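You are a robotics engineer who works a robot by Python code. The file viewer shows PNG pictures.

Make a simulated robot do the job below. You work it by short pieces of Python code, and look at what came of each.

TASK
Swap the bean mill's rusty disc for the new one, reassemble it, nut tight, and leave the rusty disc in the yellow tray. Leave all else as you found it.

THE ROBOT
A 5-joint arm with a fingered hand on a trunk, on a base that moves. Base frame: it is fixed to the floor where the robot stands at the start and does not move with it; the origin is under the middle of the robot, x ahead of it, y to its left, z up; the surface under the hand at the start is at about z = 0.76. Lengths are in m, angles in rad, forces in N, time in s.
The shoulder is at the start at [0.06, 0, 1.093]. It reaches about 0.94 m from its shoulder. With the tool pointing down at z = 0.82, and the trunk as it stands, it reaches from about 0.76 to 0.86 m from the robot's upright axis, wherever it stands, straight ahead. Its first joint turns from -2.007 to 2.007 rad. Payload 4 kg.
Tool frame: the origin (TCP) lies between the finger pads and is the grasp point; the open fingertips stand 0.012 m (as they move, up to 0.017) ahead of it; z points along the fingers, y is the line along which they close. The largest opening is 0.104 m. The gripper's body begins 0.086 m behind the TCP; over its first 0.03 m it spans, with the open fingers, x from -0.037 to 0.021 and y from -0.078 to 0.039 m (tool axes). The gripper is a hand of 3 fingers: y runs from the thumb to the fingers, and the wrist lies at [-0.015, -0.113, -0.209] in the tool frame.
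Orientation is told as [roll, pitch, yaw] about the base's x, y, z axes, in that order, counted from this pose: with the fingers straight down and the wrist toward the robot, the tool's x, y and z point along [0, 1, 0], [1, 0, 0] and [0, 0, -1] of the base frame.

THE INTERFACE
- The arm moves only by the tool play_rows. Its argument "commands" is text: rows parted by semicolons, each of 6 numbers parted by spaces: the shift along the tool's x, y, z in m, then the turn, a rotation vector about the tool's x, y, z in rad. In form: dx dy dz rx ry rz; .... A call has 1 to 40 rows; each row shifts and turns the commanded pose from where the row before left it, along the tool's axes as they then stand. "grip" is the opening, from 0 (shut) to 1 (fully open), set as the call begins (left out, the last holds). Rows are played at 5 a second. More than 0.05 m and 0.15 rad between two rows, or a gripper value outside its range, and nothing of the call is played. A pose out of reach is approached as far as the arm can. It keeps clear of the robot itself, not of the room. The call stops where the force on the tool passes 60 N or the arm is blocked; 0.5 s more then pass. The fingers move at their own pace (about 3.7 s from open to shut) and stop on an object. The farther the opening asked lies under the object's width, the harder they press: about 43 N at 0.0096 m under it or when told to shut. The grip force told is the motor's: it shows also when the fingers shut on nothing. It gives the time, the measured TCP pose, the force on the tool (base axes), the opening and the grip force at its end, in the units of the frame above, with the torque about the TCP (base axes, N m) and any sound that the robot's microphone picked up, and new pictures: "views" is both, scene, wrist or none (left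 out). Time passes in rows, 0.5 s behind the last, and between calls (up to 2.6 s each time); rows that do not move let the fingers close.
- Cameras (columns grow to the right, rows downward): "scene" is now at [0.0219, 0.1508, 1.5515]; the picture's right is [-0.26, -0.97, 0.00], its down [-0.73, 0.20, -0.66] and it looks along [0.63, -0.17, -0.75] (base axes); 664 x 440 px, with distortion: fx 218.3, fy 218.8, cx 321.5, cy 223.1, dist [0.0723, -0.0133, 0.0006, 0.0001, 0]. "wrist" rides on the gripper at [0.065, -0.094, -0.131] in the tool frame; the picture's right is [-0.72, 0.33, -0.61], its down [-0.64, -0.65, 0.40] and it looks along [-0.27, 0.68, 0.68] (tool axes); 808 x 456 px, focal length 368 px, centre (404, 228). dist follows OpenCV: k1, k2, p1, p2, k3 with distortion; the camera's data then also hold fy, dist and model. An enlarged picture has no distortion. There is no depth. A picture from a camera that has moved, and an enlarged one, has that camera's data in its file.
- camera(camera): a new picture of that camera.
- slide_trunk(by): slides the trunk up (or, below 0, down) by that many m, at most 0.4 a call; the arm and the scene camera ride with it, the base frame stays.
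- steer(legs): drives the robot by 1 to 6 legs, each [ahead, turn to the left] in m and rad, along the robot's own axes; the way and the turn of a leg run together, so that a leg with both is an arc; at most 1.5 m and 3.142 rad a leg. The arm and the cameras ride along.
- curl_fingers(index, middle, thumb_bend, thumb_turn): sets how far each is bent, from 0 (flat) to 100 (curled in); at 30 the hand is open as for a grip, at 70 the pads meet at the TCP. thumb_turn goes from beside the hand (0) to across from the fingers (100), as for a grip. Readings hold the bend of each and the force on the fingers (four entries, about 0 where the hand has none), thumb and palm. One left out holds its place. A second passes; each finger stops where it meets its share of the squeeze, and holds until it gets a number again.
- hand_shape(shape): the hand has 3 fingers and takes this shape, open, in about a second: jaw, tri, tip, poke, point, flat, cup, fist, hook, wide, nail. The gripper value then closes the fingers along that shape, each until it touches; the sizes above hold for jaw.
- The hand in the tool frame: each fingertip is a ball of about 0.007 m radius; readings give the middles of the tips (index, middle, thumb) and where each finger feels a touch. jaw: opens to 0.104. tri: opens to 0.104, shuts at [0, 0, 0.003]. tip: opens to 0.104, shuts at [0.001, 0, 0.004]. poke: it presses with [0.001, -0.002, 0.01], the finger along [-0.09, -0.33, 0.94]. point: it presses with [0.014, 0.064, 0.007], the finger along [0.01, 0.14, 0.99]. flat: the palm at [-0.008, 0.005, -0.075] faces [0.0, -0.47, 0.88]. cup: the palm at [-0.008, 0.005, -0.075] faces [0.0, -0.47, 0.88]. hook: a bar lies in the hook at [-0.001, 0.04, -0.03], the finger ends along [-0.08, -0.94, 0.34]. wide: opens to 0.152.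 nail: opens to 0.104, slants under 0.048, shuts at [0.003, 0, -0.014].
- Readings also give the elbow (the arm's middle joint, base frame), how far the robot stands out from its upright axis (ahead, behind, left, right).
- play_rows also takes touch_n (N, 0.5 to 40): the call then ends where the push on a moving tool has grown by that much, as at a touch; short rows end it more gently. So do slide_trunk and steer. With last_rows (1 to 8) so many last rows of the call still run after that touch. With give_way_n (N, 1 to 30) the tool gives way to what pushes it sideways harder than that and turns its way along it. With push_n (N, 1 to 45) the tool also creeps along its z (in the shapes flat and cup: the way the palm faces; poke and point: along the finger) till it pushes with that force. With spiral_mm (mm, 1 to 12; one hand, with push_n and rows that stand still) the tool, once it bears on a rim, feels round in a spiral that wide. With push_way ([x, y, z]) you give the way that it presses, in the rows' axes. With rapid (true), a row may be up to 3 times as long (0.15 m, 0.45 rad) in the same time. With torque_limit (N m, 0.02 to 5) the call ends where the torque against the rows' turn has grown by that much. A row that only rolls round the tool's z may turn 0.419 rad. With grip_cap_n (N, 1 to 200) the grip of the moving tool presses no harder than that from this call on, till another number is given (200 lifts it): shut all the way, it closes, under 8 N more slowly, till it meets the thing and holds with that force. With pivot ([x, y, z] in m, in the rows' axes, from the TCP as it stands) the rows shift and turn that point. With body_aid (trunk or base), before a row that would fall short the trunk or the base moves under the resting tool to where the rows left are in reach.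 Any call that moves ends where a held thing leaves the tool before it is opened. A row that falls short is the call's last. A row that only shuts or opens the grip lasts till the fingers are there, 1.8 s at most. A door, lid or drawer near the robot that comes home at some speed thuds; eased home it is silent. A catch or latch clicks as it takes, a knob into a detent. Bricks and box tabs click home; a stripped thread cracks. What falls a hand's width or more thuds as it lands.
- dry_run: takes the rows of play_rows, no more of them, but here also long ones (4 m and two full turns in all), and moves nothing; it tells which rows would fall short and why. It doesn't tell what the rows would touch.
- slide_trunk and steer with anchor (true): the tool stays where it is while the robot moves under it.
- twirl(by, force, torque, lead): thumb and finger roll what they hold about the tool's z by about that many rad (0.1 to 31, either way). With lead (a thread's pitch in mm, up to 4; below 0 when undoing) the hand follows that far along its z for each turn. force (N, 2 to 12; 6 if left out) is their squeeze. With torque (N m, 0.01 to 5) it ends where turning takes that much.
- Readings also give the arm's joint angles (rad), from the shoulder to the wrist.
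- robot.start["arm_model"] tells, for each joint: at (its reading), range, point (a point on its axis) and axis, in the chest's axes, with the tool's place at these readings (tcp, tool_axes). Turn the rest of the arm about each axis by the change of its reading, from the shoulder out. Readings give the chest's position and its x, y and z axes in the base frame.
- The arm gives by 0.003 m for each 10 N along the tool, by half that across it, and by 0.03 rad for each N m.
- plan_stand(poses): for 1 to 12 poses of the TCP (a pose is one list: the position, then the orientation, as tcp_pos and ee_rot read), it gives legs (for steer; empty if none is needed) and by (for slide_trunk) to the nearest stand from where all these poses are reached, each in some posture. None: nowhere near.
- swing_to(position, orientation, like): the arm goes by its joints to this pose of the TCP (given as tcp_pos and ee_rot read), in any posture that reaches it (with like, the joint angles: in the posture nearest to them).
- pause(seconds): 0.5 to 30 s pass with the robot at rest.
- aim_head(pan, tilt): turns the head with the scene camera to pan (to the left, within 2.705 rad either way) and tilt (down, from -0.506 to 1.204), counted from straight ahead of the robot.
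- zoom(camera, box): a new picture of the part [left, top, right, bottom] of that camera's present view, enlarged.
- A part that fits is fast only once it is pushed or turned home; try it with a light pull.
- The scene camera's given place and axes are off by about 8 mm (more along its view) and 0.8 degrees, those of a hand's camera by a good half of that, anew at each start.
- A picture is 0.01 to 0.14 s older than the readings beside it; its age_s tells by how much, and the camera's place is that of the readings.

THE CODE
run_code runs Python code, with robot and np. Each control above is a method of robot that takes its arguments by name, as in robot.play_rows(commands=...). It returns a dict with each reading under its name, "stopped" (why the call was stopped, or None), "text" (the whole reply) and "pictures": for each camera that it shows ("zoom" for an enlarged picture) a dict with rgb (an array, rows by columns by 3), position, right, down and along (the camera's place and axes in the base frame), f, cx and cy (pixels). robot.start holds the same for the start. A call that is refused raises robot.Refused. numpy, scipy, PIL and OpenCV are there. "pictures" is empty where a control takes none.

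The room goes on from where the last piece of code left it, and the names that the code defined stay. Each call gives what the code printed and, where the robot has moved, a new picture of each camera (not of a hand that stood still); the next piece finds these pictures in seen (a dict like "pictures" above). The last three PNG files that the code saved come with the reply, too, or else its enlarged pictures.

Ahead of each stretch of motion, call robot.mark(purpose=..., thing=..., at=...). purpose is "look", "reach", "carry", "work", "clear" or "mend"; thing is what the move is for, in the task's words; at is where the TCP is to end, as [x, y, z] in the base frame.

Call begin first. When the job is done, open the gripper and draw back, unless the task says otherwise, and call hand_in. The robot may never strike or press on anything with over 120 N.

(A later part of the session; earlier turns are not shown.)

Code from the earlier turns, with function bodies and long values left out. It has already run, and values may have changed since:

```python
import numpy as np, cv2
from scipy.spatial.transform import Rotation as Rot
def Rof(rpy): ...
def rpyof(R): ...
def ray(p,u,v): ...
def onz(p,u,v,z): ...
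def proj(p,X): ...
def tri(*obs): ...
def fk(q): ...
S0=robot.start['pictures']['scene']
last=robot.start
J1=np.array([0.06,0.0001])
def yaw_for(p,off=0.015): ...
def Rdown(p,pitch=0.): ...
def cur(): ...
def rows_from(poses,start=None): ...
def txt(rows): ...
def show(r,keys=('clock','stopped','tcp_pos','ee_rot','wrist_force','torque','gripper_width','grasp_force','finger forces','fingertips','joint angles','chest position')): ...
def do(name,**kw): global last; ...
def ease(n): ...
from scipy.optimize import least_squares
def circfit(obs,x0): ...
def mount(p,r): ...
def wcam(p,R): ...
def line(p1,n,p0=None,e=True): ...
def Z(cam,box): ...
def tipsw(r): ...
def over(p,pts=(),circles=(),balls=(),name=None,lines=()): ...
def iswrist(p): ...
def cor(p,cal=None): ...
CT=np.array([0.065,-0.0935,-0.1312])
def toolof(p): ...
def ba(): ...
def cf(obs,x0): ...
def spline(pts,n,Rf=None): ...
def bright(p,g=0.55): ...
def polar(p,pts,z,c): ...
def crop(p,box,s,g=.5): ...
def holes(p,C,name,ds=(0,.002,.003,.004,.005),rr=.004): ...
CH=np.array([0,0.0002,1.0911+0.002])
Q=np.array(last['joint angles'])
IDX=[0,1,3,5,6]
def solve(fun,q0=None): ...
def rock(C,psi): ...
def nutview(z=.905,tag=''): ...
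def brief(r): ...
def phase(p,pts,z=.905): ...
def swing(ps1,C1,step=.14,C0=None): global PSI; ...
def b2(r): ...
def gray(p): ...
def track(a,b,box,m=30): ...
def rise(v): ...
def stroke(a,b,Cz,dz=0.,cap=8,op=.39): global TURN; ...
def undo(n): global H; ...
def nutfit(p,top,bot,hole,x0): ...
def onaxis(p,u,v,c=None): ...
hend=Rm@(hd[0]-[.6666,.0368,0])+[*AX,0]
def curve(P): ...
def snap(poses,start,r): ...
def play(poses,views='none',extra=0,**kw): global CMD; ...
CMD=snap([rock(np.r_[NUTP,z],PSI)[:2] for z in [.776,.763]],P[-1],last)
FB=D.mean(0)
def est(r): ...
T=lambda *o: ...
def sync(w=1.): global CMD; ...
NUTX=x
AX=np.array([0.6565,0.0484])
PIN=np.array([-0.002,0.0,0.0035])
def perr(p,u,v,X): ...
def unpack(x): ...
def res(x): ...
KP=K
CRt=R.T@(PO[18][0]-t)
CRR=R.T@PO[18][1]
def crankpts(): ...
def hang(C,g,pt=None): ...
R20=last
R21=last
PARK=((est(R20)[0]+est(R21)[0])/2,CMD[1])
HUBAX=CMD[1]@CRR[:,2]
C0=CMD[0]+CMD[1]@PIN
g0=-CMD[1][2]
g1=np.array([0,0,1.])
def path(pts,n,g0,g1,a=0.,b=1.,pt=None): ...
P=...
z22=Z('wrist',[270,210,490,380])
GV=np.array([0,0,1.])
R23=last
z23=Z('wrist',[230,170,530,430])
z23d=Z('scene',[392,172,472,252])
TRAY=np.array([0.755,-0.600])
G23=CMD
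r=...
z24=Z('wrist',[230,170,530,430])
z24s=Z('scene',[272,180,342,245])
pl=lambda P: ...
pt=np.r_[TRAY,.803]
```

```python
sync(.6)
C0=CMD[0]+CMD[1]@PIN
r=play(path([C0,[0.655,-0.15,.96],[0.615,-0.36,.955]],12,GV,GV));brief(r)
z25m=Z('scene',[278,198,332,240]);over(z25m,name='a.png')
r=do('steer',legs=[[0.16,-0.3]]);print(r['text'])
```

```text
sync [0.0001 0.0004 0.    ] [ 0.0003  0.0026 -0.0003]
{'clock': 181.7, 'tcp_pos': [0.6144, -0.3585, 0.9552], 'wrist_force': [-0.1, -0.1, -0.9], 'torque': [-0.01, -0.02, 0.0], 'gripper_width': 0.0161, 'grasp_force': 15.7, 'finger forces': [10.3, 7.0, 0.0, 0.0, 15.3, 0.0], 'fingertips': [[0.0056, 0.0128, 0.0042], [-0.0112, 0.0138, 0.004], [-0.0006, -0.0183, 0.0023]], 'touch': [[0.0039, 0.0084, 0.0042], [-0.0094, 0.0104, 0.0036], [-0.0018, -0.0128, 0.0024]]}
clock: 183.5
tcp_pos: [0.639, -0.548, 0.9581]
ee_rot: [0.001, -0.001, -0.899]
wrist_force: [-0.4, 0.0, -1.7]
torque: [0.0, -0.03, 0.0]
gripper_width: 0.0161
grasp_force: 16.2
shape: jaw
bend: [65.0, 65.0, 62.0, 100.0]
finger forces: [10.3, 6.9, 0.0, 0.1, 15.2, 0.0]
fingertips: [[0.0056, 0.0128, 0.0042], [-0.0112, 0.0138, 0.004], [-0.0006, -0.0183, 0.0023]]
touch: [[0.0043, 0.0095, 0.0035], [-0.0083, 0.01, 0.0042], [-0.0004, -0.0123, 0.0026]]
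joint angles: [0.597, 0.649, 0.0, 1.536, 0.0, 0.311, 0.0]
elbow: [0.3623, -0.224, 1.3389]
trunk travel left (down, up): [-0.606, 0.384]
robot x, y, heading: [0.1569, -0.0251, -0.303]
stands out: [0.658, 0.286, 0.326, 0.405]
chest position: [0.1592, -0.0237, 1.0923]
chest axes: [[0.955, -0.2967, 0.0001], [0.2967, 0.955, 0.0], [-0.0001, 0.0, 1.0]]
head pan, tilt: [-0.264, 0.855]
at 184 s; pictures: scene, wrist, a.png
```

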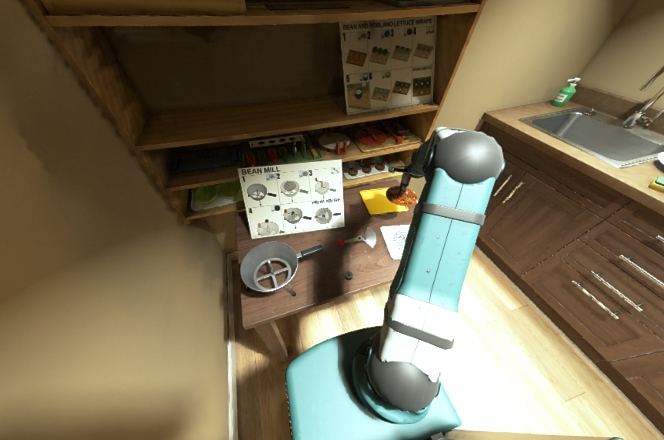

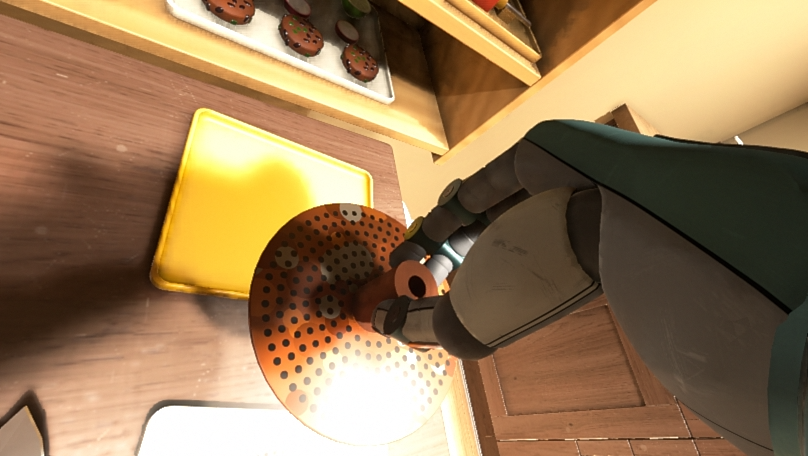

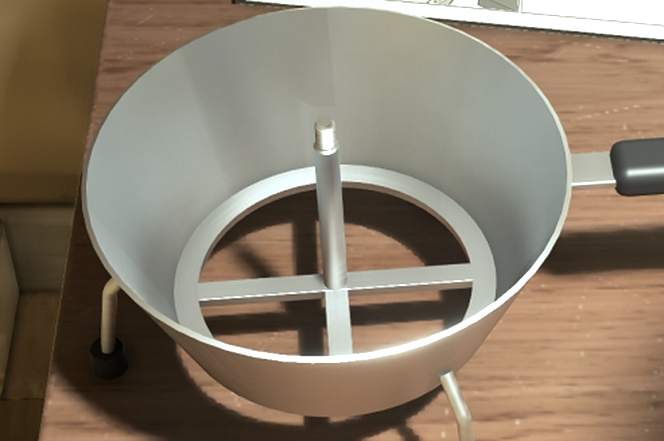

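```python
def setbase(r):
    global CH,CHR,J1,Q
    CHR=np.array(r['chest axes']).T;h=np.arctan2(CHR[1,0],CHR[0,0]);CHR=Rot.from_euler('z',h).as_matrix()
    CH=np.array(r['chest position'])+[0,0,.0013];J1=(CH+CHR@[.06,-.0001,0])[:2];Q=np.array(r['joint angles'])
def solve(fun,q0=None):
    q0=np.array([0.2,.58,0,1.8,0,.1,0])
    def f(x):
        q=q0.copy();q[IDX]=x;p,R=fk(q);return fun(CHR@p+CH,CHR@R,q)
    s=least_squares(f,q0[IDX]);q=q0.copy();q[IDX]=s.x;p,R=fk(q)
    assert np.abs(s.fun).max()<2e-4,s.fun
    return CHR@p+CH,Rot.from_matrix(CHR@R).as_matrix(),q
def est(r):
    M=np.array(r['chest axes']).T
    p,R=fk(r['joint angles']);p=M@(p+FB[:3])+r['chest position'];R=M@R
    return .6*p+.4*np.array(r['tcp_pos']),Rot.from_matrix([R,Rof(r['ee_rot'])]).mean([.6,.4]).as_matrix()
def rebase():
    global CMD
    p,R=CHR.T@(CMD[0]-CH),CHR.T@CMD[1];setbase(last);CMD=(CHR@p+CH,CHR@R);sync(.7)
CHR=np.eye(3);CH=np.array([0,0.0002,1.0924]);rebase()
W26=seen['wrist'];S26=seen['scene']
print([onz(cor(W26),*uv,.772) for uv in [(197,106),(151,291),(373,171)]])
z26=Z('scene',[235,235,330,300]);over(cor(z26),pts=[[*AX,.9013],[*AX,.804]],name='a.png')
z26c=Z('scene',[325,220,395,290]);over(cor(z26c),pts=[NUTX[:3]]+[PARK[0]+PARK[1]@(CRt+CRR@k) for k in KP.values()],name='b.png')
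C0=CMD[0]+CMD[1]@PIN
P=path([C0,[0.72,-0.585,.91],[*TRAY,.85],[*TRAY,.812]],10,GV,GV)
print(hang(np.r_[TRAY,.795],GV)[2])
print(robot.dry_run(commands=txt(rows_from(P+[hang(np.r_[TRAY,.795],GV)[:2]],CMD)))['text'])
```

```text
sync [-0.0019  0.0008 -0.0014] [ 0.0001 -0.0006 -0.0021]
[array([ 0.8779, -0.5472,  0.772 ]), array([ 0.708 , -0.4804,  0.772 ]), array([ 0.807 , -0.7353,  0.772 ])]
[ 0.5191  1.2883  0.      0.8053  0.      0.4022 -0.0001]
every row is in reach
fingertips at the last pose, as now bent (base frame): [[0.768, -0.604, 0.793], [0.757, -0.616, 0.793], [0.743, -0.585, 0.794]]
at 184 s; pictures: scene, wrist, a.png, b.png
```

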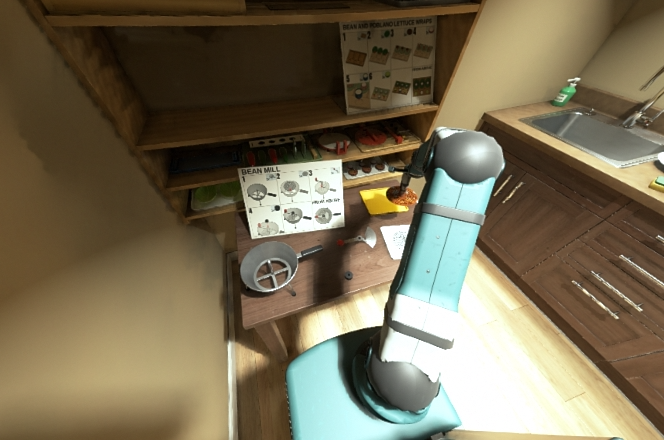

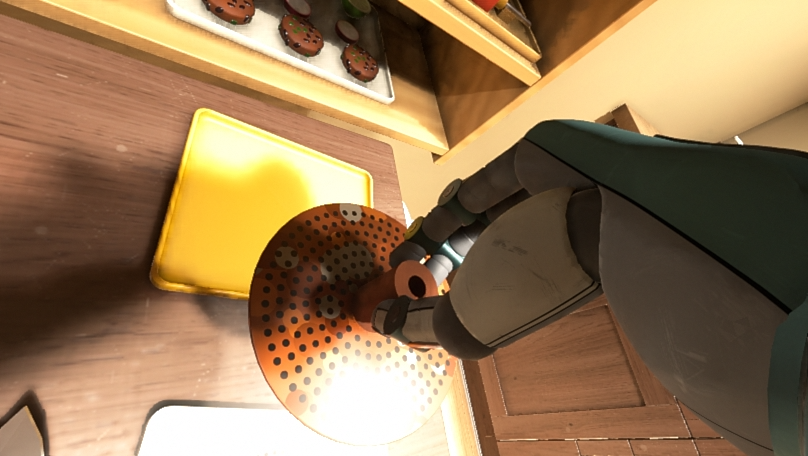

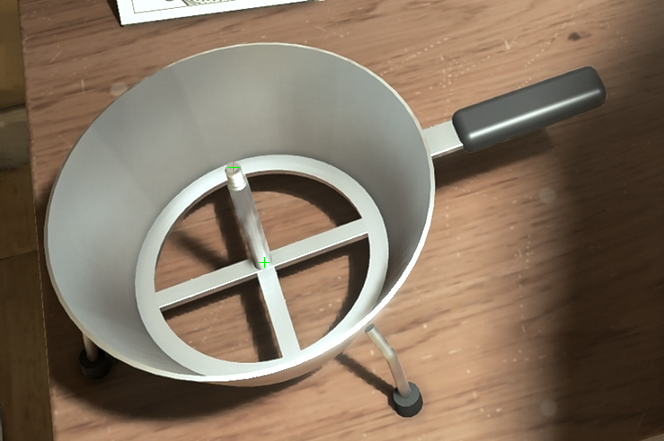

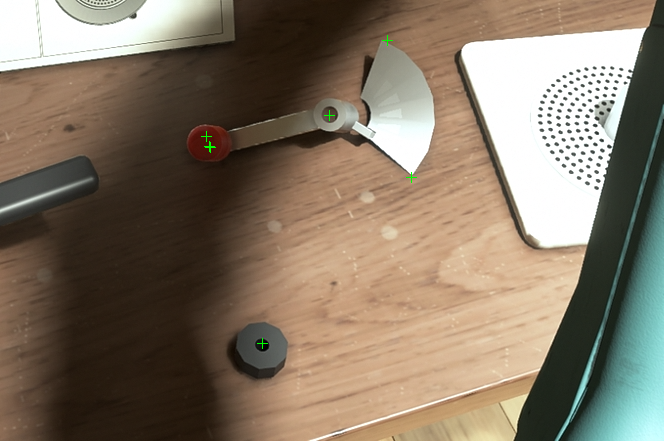

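```python
TRAY=np.array([0.756,-0.603])
robot.mark(purpose="carry",thing="rusty disc",at=[*TRAY,0.802])
r=play(path([C0,[0.72,-0.585,.91],[*TRAY,.85],[*TRAY,.811]],10,GV,GV));brief(r);sync(.6)
r=play([hang(np.r_[TRAY,z],GV)[:2] for z in [.807,.804,.802,.80,.798,.796,.794,.792,.79]],touch_n=3.5);brief(r)
z27=Z('wrist',[60,60,640,456])
```

```text
{'clock': 186.0, 'tcp_pos': [0.7574, -0.6011, 0.8124], 'wrist_force': [0.2, 1.0, -1.2], 'torque': [0.03, -0.01, 0.05], 'gripper_width': 0.0161, 'grasp_force': 16.2, 'finger forces': [10.4, 7.1, 0.1, 0.1, 15.4, 0.1], 'fingertips': [[0.0056, 0.0128, 0.0042], [-0.0112, 0.0138, 0.004], [-0.0006, -0.0183, 0.0023]], 'touch': [[0.0036, 0.0087, 0.0036], [-0.0088, 0.0098, 0.0042], [0.0008, -0.0129, 0.0026]]}
sync [ 0.0003  0.0007 -0.0006] [-0.0007 -0.0007  0.0005]
{'clock': 188.1, 'stopped': "stopped in row 8: the force on the tool changed by as much as was asked; the commanded pose now lies on the row's line, as far along as the tool got", 'tcp_pos': [0.756, -0.6026, 0.7998], 'wrist_force': [-0.4, -0.3, 1.4], 'torque': [0.02, -0.02, 0.0], 'gripper_width': 0.0161, 'grasp_force': 15.6, 'finger forces': [10.8, 6.1, 0.0, 0.1, 15.1, 0.1], 'fingertips': [[0.0056, 0.0128, 0.0042], [-0.0112, 0.0138, 0.004], [0.0008, -0.0189, 0.0032]], 'touch': [[0.0049, 0.0085, 0.0043], [-0.0096, 0.01, 0.0043], [0.0, -0.0131, 0.0022]]}
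at 188 s; pictures: scene, wrist, 201_zoom.png
```

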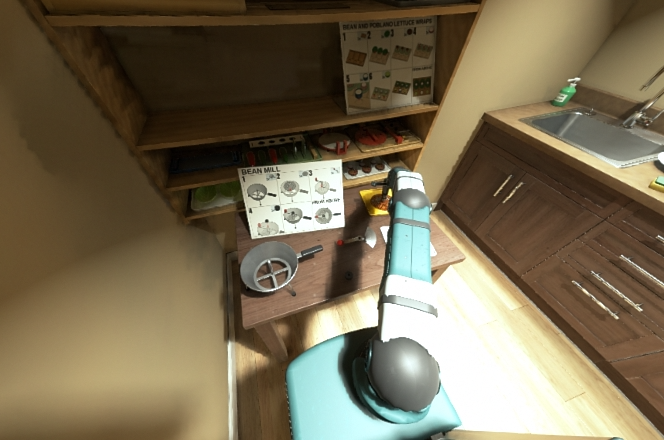

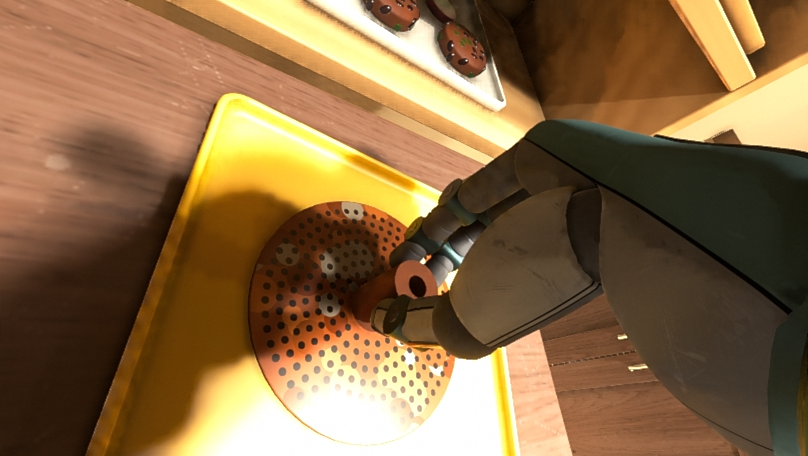

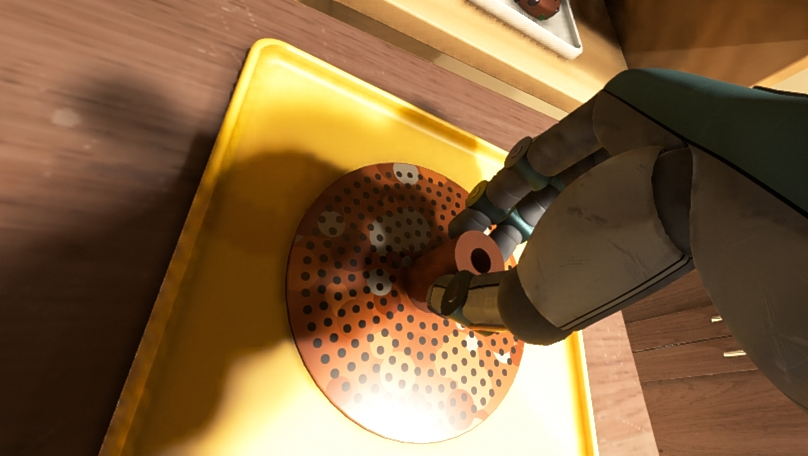

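```python
robot.mark(purpose="clear",thing="rusty disc",at=[*TRAY,0.835])
C0=CMD[0]+CMD[1]@PIN
r=play([CMD]*3+[hang(C0+[0,0,dz],GV)[:2] for dz in (.008,.022)],grip=.44)
ND=np.array([0.5131,-0.515])
robot.mark(purpose="reach",thing="new disc",at=[*ND,0.80])
r=play(path([C0+[0,0,.022],C0+[-.01,.004,.045],[0.62,-0.555,.858],[0.525,-0.52,.842],[*ND,.822]],12,GV,GV));brief(r);sync(.7)
z28=Z('wrist',[220,200,480,420]);over(cor(bright(z28,.9)),circles=[([*ND,.8055],.013),([*ND,.8055],.0057),([*ND,.7665],.064)],balls=[(t,.007) for t in tipsw(last)],name='a.png')
```

```text
{'clock': 193.3, 'tcp_pos': [0.5133, -0.5127, 0.8242], 'wrist_force': [-0.2, -0.6, -0.1], 'torque': [-0.01, 0.0, 0.0], 'gripper_width': 0.0448, 'grasp_force': 0.0, 'finger forces': [0.0, 0.0, 0.0, 0.0, 0.0, 0.1], 'fingertips': [[0.0061, 0.0301, 0.0037], [-0.0106, 0.0303, 0.005], [-0.0002, -0.0307, 0.0024]]}
sync [0.     0.0013 0.0001] [-0.0026 -0.0024  0.0006]
at 193 s; pictures: scene, wrist, a.png
```

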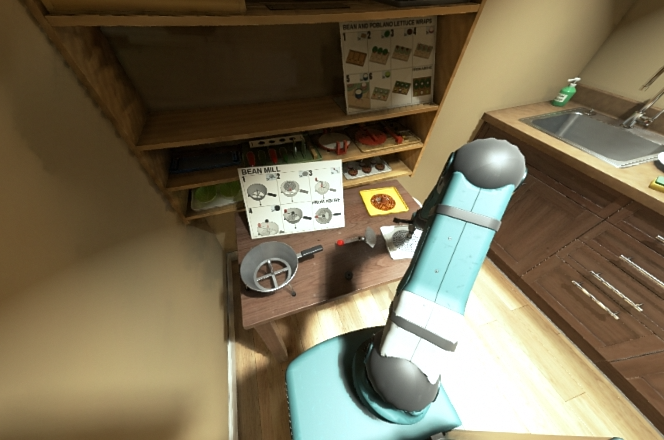

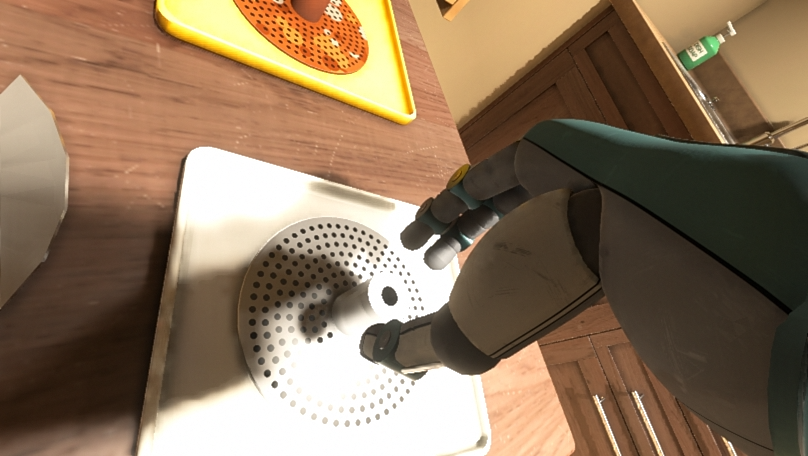

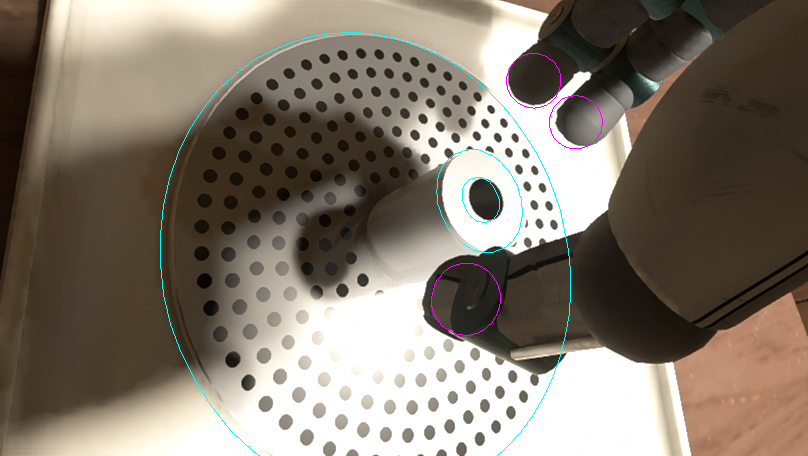

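```python
ND=onz(cor(z28),485,199,.806)[:2];print(ND)
r=play([hang(np.r_[ND,z],GV)[:2] for z in [.816,.808,.801,.7968]],grip=.36)
r=play([],extra=4,grip=0,grip_cap_n=16);brief(r)
assert r['gripper_width']>.011 and r['finger forces'][4]>8
robot.mark(purpose="carry",thing="new disc",at=[*AX,0.84])
r=play([hang(np.r_[ND,z],GV)[:2] for z in [.802,.815,.84,.865,.885,.895]]);brief(r)
z29=Z('wrist',[230,170,530,430]);over(z29,name='a.png')
r=do('steer',legs=[[-0.16,0.3]]);brief(r);print(r['robot x, y, heading'],r['chest position']);rebase()
z29m=Z('scene',[278,198,332,240]);over(cor(z29m),circles=[([*AX,.9013],.003),([*AX,.804],.005)],name='b.png')
```

```text
[ 0.5128 -0.5158]
{'clock': 196.5, 'tcp_pos': [0.5136, -0.5156, 0.7995], 'wrist_force': [-0.6, -0.3, 0.4], 'mean force': [0.06, -0.29, 0.18], 'torque': [-0.01, -0.02, -0.01], 'gripper_width': 0.0198, 'grasp_force': 15.8, 'finger forces': [8.0, 4.7, 0.1, 0.1, 12.7, 0.0], 'fingertips': [[0.0063, 0.0151, 0.0032], [-0.0108, 0.0143, 0.0037], [0.0001, -0.0183, 0.0021]], 'touch': [[0.0032, 0.0109, 0.003], [-0.0073, 0.0102, 0.0034], [0.0002, -0.0123, 0.0019]]}
{'clock': 198.1, 'tcp_pos': [0.5136, -0.5162, 0.8976], 'wrist_force': [0.0, 0.2, -1.0], 'torque': [0.02, 0.02, 0.02], 'gripper_width': 0.0197, 'grasp_force': 15.8, 'finger forces': [7.9, 4.8, 0.0, 0.0, 12.8, 0.0], 'fingertips': [[0.0063, 0.0151, 0.0032], [-0.0108, 0.0143, 0.0037], [-0.0006, -0.0166, 0.0012]], 'touch': [[0.0041, 0.0108, 0.003], [-0.0075, 0.01, 0.0029], [0.0001, -0.012, 0.0019]]}
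{'clock': 200.2, 'tcp_pos': [0.486, -0.3623, 0.8965], 'wrist_force': [-0.8, 0.1, -0.9], 'torque': [-0.02, -0.02, 0.0], 'gripper_width': 0.0197, 'grasp_force': 16.2, 'finger forces': [7.9, 4.9, 0.0, 0.1, 12.9, 0.1], 'fingertips': [[0.0063, 0.0151, 0.0032], [-0.0108, 0.0143, 0.0037], [-0.0006, -0.0166, 0.0012]], 'touch': [[0.0042, 0.0116, 0.003], [-0.0081, 0.0097, 0.0033], [-0.0001, -0.0115, 0.0021]]}
[0.0008, 0.0012, 0.008] [0.0001, -0.0001, 1.092]
sync [-0.0002 -0.0014 -0.0012] [-0.0024 -0.0011 -0.0006]
at 200 s; pictures: scene, wrist, a.png, b.png
```

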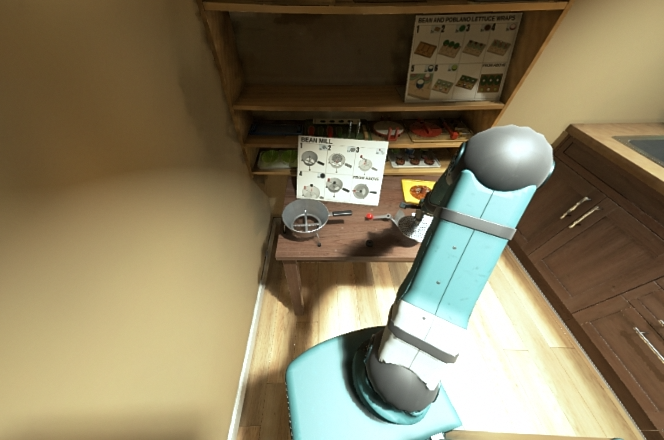

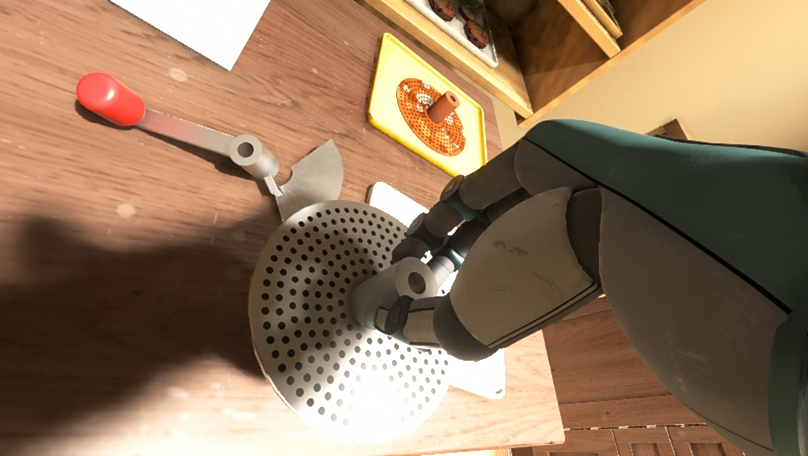

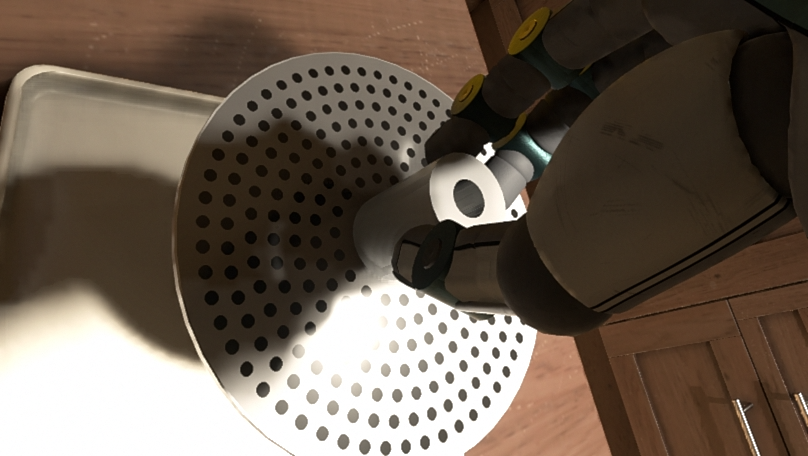

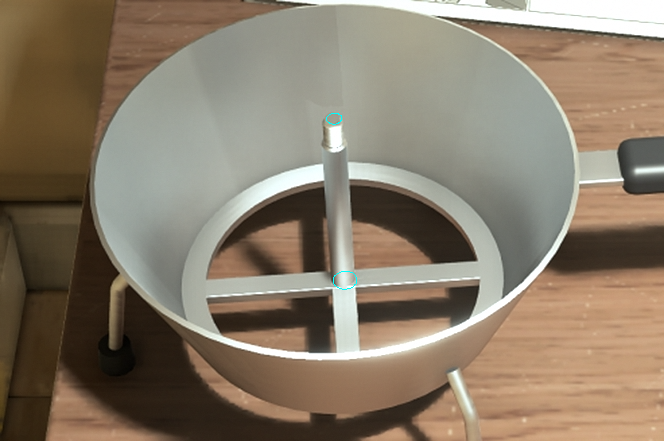

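```python
W29=seen['wrist'];z29c=Z('wrist',[60,50,360,230])
d,sc=track(z25m,z29m,(305,105,345,165));a=onz(cor(z25m),324,121,.9013);b=onz(cor(z29m),324+d[0],121+d[1],.9013);print(a,b,b-a,sc)
DRIFT=b-a;AX=AX+DRIFT[:2]
C0=CMD[0]+CMD[1]@PIN
r=play(path([C0,[0.55,-0.25,.945],[0.63,-0.05,.958],[*AX,.952],[*AX,.944]],15,GV,GV));brief(r);sync(.7)
R30=last;z30=Z('wrist',[230,170,530,430]);z30w=Z('wrist',[100,150,480,456]);z30s=Z('scene',[280,190,334,240])
over(cor(z30w),circles=[([*AX,.804],.0595),([*AX,.804],.070),([*AX,.9135],.063),([*AX,.953],.0057)],name='a.png')
over(cor(z30s),circles=[([*AX,.804],.0595),([*AX,.9135],.063)],name='b.png')
A0=AX-DRIFT[:2]
over(cor(z24),circles=[([*A0,.804],.0595),([*A0,.804],.070),([*A0,.9265],.063),([*A0,.966],.0057)],name='c.png')
```

```text
[0.6569 0.0491 0.9013] [0.6569 0.0492 0.9013] [0.0001 0.0001 0.    ] 0.991
{'clock': 203.6, 'tcp_pos': [0.6582, 0.0506, 0.9446], 'wrist_force': [-0.7, -0.4, -1.0], 'torque': [-0.01, 0.01, 0.01], 'gripper_width': 0.0187, 'grasp_force': 16.2, 'finger forces': [8.4, 5.5, 0.0, 0.0, 13.6, 0.0], 'fingertips': [[0.0063, 0.0151, 0.0032], [-0.0112, 0.0148, 0.0033], [-0.0006, -0.0166, 0.0012]], 'touch': [[0.0047, 0.0112, 0.0029], [-0.0075, 0.0101, 0.0034], [0.0, -0.012, 0.0022]]}
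sync [ 0.0012 -0.0003 -0.002 ] [-0.0035 -0.0045  0.0043]
at 204 s; pictures: scene, wrist, a.png, b.png, c.png
```

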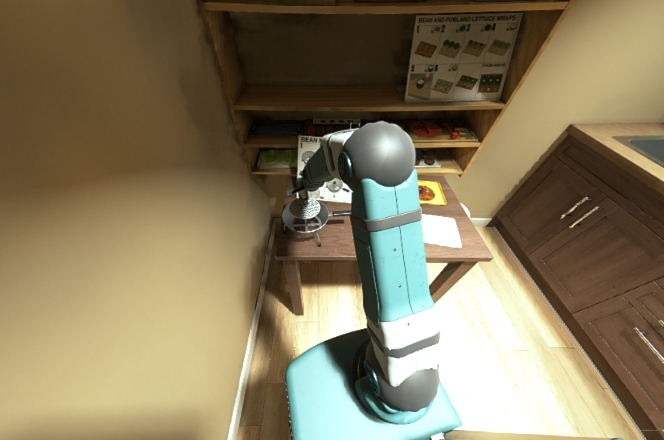

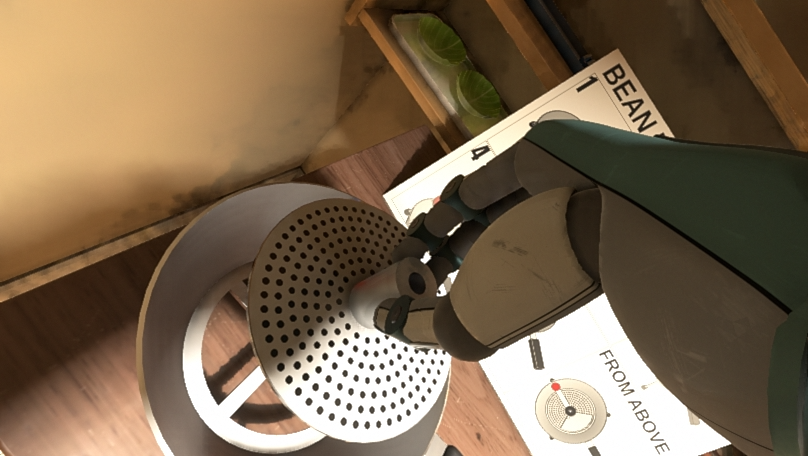

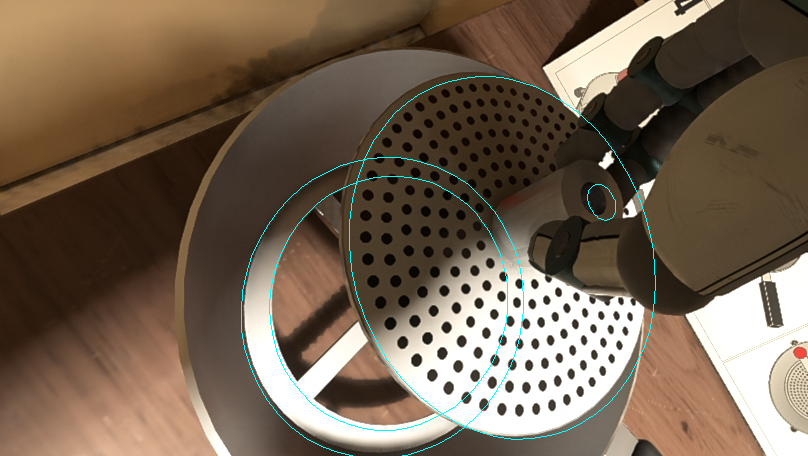

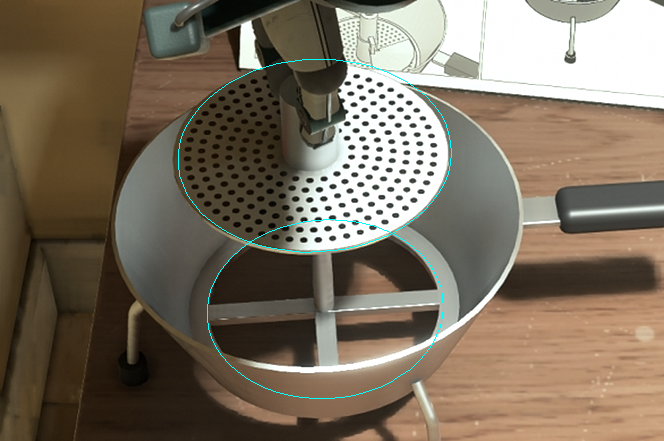

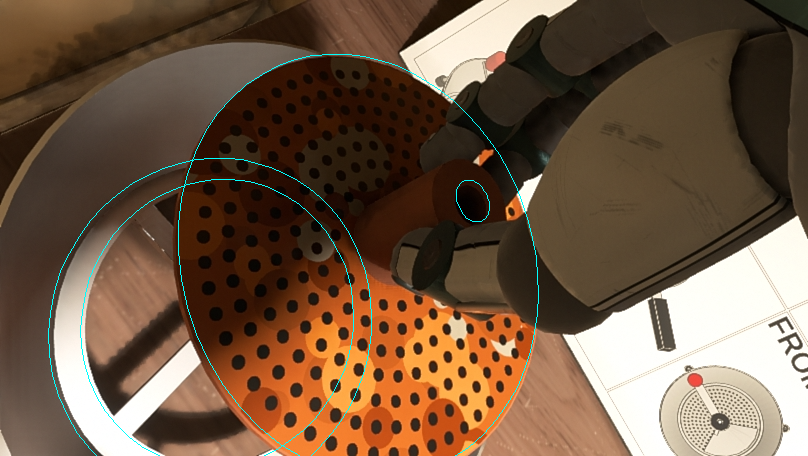

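```python
AD=AX+[0.0002,-0.0008]
r=play([hang(np.r_[AD,z],GV)[:2] for z in np.arange(.939,.899,-.004)],touch_n=3.5);brief(r)
z31=Z('wrist',[230,170,530,430]);over(bright(z31),name='a.png')
```

```text
{'clock': 205.9, 'tcp_pos': [0.655, 0.0498, 0.9052], 'wrist_force': [-0.2, -0.4, -0.7], 'torque': [0.0, -0.02, 0.0], 'gripper_width': 0.0183, 'grasp_force': 15.3, 'finger forces': [8.4, 5.9, 0.0, 0.0, 13.5, 0.1], 'fingertips': [[0.0063, 0.0151, 0.0032], [-0.0112, 0.0148, 0.0033], [-0.0006, -0.0166, 0.0012]], 'touch': [[0.0042, 0.0112, 0.0023], [-0.0082, 0.0109, 0.0044], [0.0002, -0.0119, 0.0022]]}
at 206 s; pictures: scene, wrist, a.png
```

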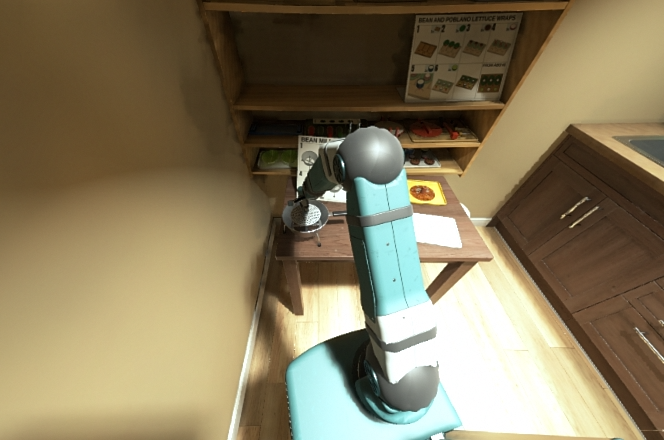

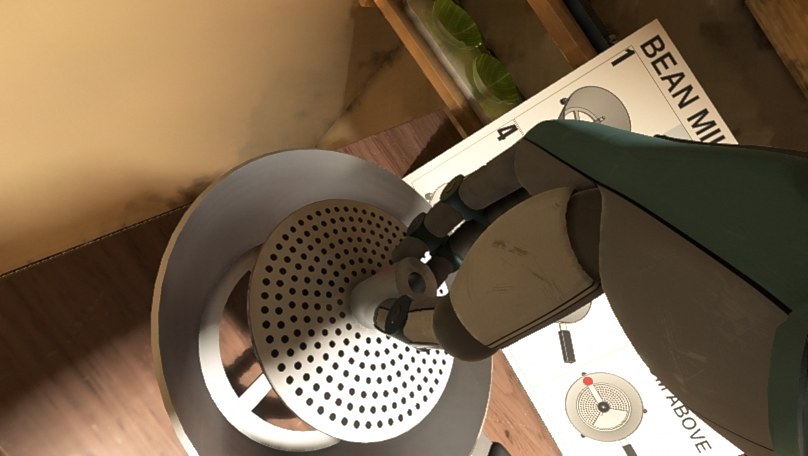

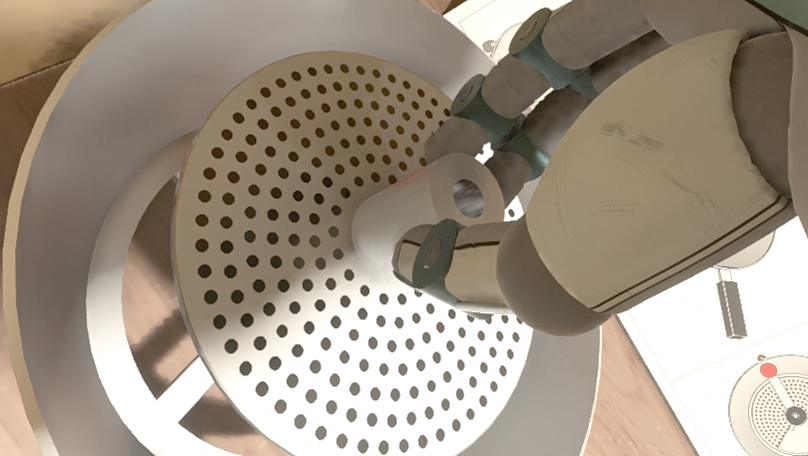

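```python
r=play([hang(np.r_[AD,z],GV)[:2] for z in list(np.arange(.894,.843,-.005))+[.841,.839,.837,.835,.833,.831]],touch_n=5,extra=2);brief(r)
z32=Z('wrist',[230,170,530,430]);over(cor(bright(z32)),circles=[([*AX,.845],.013),([*AX,.806],.064)],name='a.png');print(est(r)[0],est(R23)[0])
```

```text
{'clock': 210.0, 'stopped': "stopped in row 17: the force on the tool changed by as much as was asked; the commanded pose now lies on the row's line, as far along as the tool got", 'tcp_pos': [0.657, 0.05, 0.8393], 'wrist_force': [0.2, -0.3, 0.8], 'torque': [0.0, -0.01, -0.01], 'gripper_width': 0.0193, 'grasp_force': 16.2, 'finger forces': [8.7, 7.4, 0.0, 0.0, 14.8, 0.1], 'fingertips': [[0.0063, 0.0151, 0.0032], [-0.0113, 0.0141, 0.0038], [0.0001, -0.0174, 0.0015]], 'touch': [[0.0037, 0.0107, 0.0024], [-0.0079, 0.0097, 0.0028], [0.0, -0.0125, 0.0017]]}
[0.6571 0.0493 0.8403] [0.6559 0.0506 0.8399]
at 210 s; pictures: scene, wrist, a.png
```

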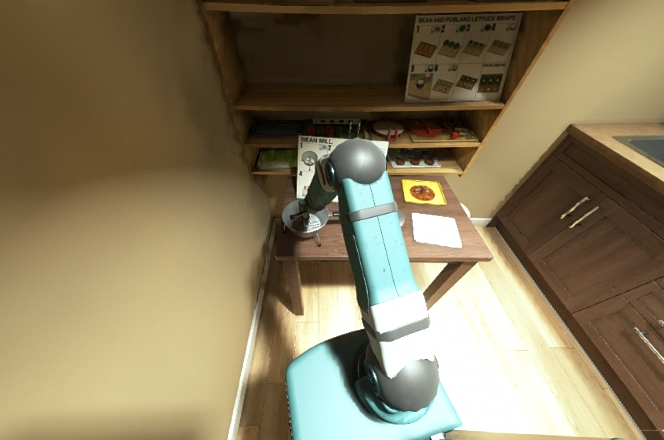

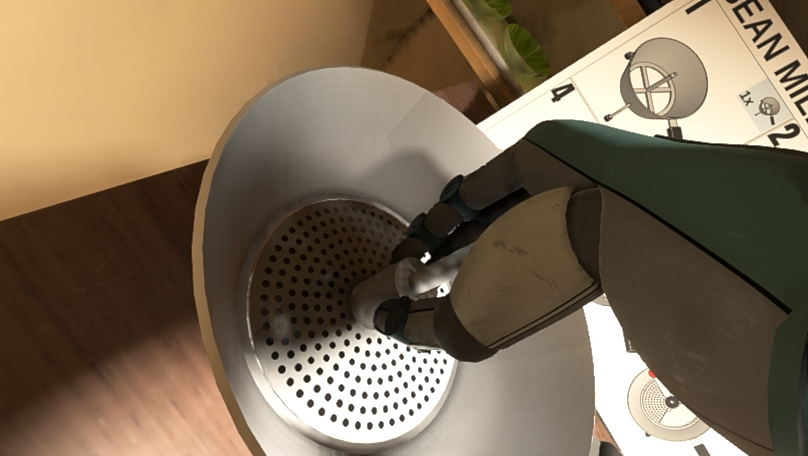

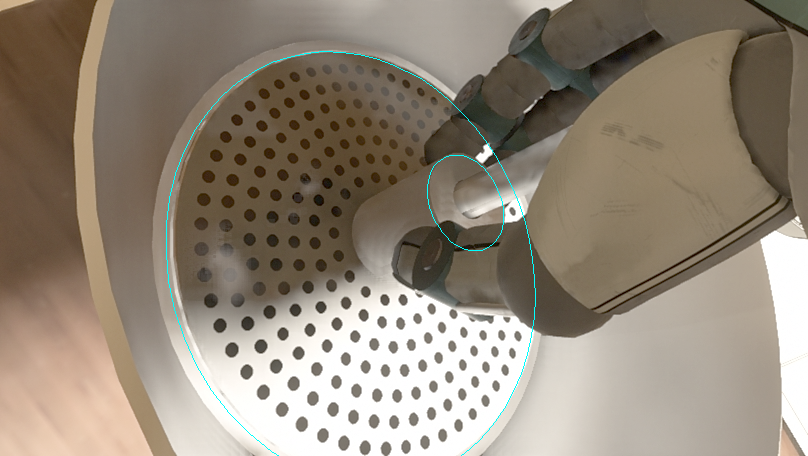

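```python
robot.mark(purpose="clear",thing="new disc",at=[*AX,0.925])
C0=CMD[0]+CMD[1]@PIN
r=play([CMD]*3+[hang(C0+[0,0,dz],GV)[:2] for dz in (.008,.025,.048,.07,.085)],grip=.40);brief(r);sync(.7)
z33=Z('wrist',[200,230,440,456]);over(cor(z33),circles=[([*AX,.9013],.003),([*AX,.845],.013),([*AX,.806],.063)],name='a.png')
robot.mark(purpose="reach",thing="crank",at=PARK[0].tolist())
C0=CMD[0]+CMD[1]@PIN;C1=PARK[0]+PARK[1]@PIN;g1=-PARK[1][2]
P=path([C0,[0.652,0.01,0.945],[0.62,-0.16,0.95],[0.60,-0.28,0.90],C1+HUBAX*.055,C1+HUBAX*.03],17,GV,g1,.25,.9)
r=play(P);brief(r);sync(.7)
z34=Z('wrist',[150,120,480,456]);over(cor(bright(z34,.8)),pts=[PARK[0]+PARK[1]@(CRt+CRR@k) for k in KP.values()],name='b.png')
z34m=Z('scene',[278,198,332,240]);over(z34m,name='c.png')
```

```text
{'clock': 212.9, 'tcp_pos': [0.6554, 0.0509, 0.9243], 'wrist_force': [-0.1, 0.0, -0.5], 'torque': [-0.01, -0.04, -0.02], 'gripper_width': 0.0426, 'grasp_force': 0.0, 'finger forces': [0.0, 0.0, 0.0, 0.0, 0.0, 0.0], 'fingertips': [[0.0056, 0.0279, 0.0043], [-0.0114, 0.0285, 0.004], [0.0005, -0.0288, 0.0028]]}
sync [-0.0008  0.0007  0.0005] [-0.003  -0.0063  0.0043]
{'clock': 216.9, 'tcp_pos': [0.6066, -0.3151, 0.8216], 'wrist_force': [0.3, -0.2, 1.0], 'torque': [0.01, 0.01, 0.01], 'gripper_width': 0.0426, 'grasp_force': 0.0, 'finger forces': [0.0, 0.1, 0.1, 0.0, 0.0, 0.0], 'fingertips': [[0.0056, 0.0279, 0.0043], [-0.0114, 0.0285, 0.004], [0.0005, -0.0288, 0.0028]]}
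sync [-0.0014 -0.0008  0.0007] [-0.0038  0.0017 -0.0014]
at 217 s; pictures: scene, wrist, a.png, b.png, c.png
```

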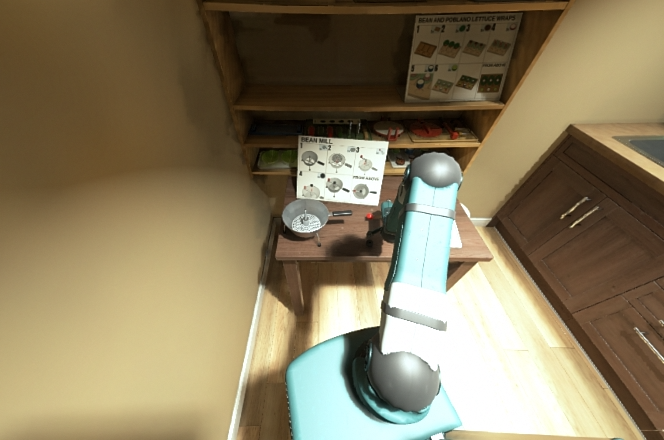

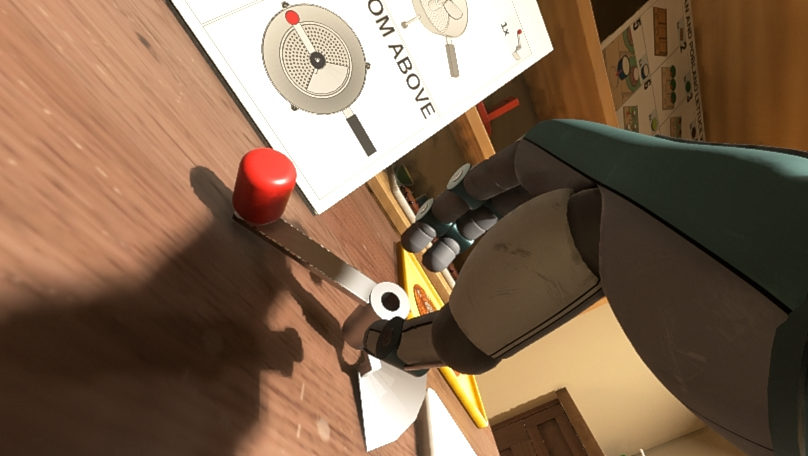

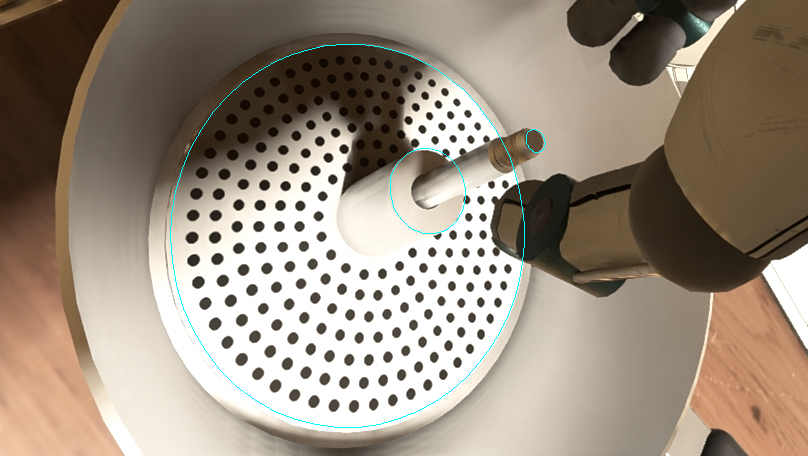

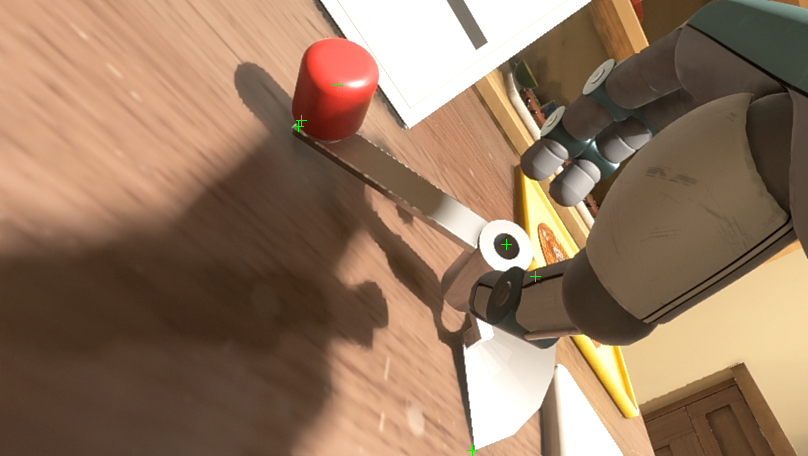

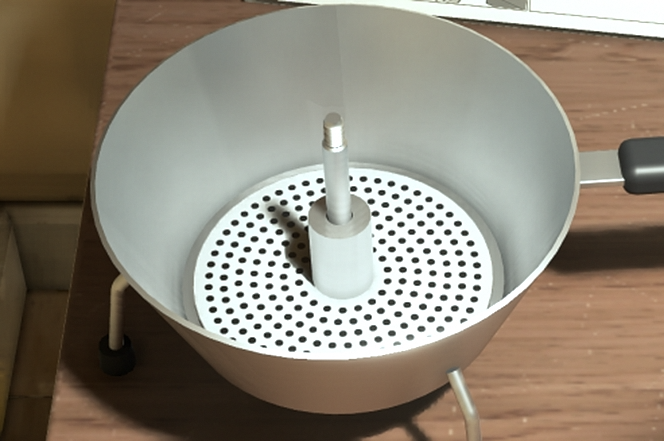

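```python
r=play([hang(C1+HUBAX*d,g1)[:2] for d in (.023,.013,.005,.0005)],grip=.33)
r=play([],extra=4,grip=0,grip_cap_n=20);brief(r)
z35=Z('wrist',[200,60,560,456]);over(bright(z35),name='a.png')
assert r['gripper_width']>.008 and r['finger forces'][4]>8
robot.mark(purpose="carry",thing="crank",at=[*AX,0.876])
B=CMD
r=play([(B[0]+[0,0,dz],B[1]) for dz in (.005,.015,.03,.045,.055)]);brief(r)
z36=Z('wrist',[200,60,560,456]);over(bright(z36),name='b.png')
```

```text
{'clock': 219.9, 'tcp_pos': [0.6153, -0.3317, 0.7983], 'wrist_force': [-0.5, -0.1, 0.1], 'mean force': [-0.06, -0.12, 0.02], 'torque': [-0.03, -0.01, -0.01], 'gripper_width': 0.0116, 'grasp_force': 14.1, 'finger forces': [7.6, 5.8, 0.1, 0.0, 14.0, 0.0], 'fingertips': [[0.0068, 0.0134, 0.0046], [-0.0117, 0.0135, 0.0035], [0.0001, -0.0139, 0.0029]], 'touch': [[0.0045, 0.0089, 0.0028], [-0.0087, 0.0103, 0.0048], [-0.0003, -0.0092, 0.0032]]}
{'clock': 221.3, 'tcp_pos': [0.6163, -0.3313, 0.8543], 'wrist_force': [0.4, -0.2, -1.9], 'torque': [0.02, -0.01, 0.02], 'gripper_width': 0.0118, 'grasp_force': 20.0, 'finger forces': [13.1, 9.6, 0.1, 0.1, 19.0, 0.0], 'fingertips': [[0.0045, 0.0126, 0.0046], [-0.0117, 0.0135, 0.0035], [0.0004, -0.0147, 0.003]], 'touch': [[0.0033, 0.0092, 0.0027], [-0.0093, 0.0098, 0.0053], [-0.0003, -0.0099, 0.0043]]}
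at 221 s; pictures: scene, wrist, a.png, b.png
```

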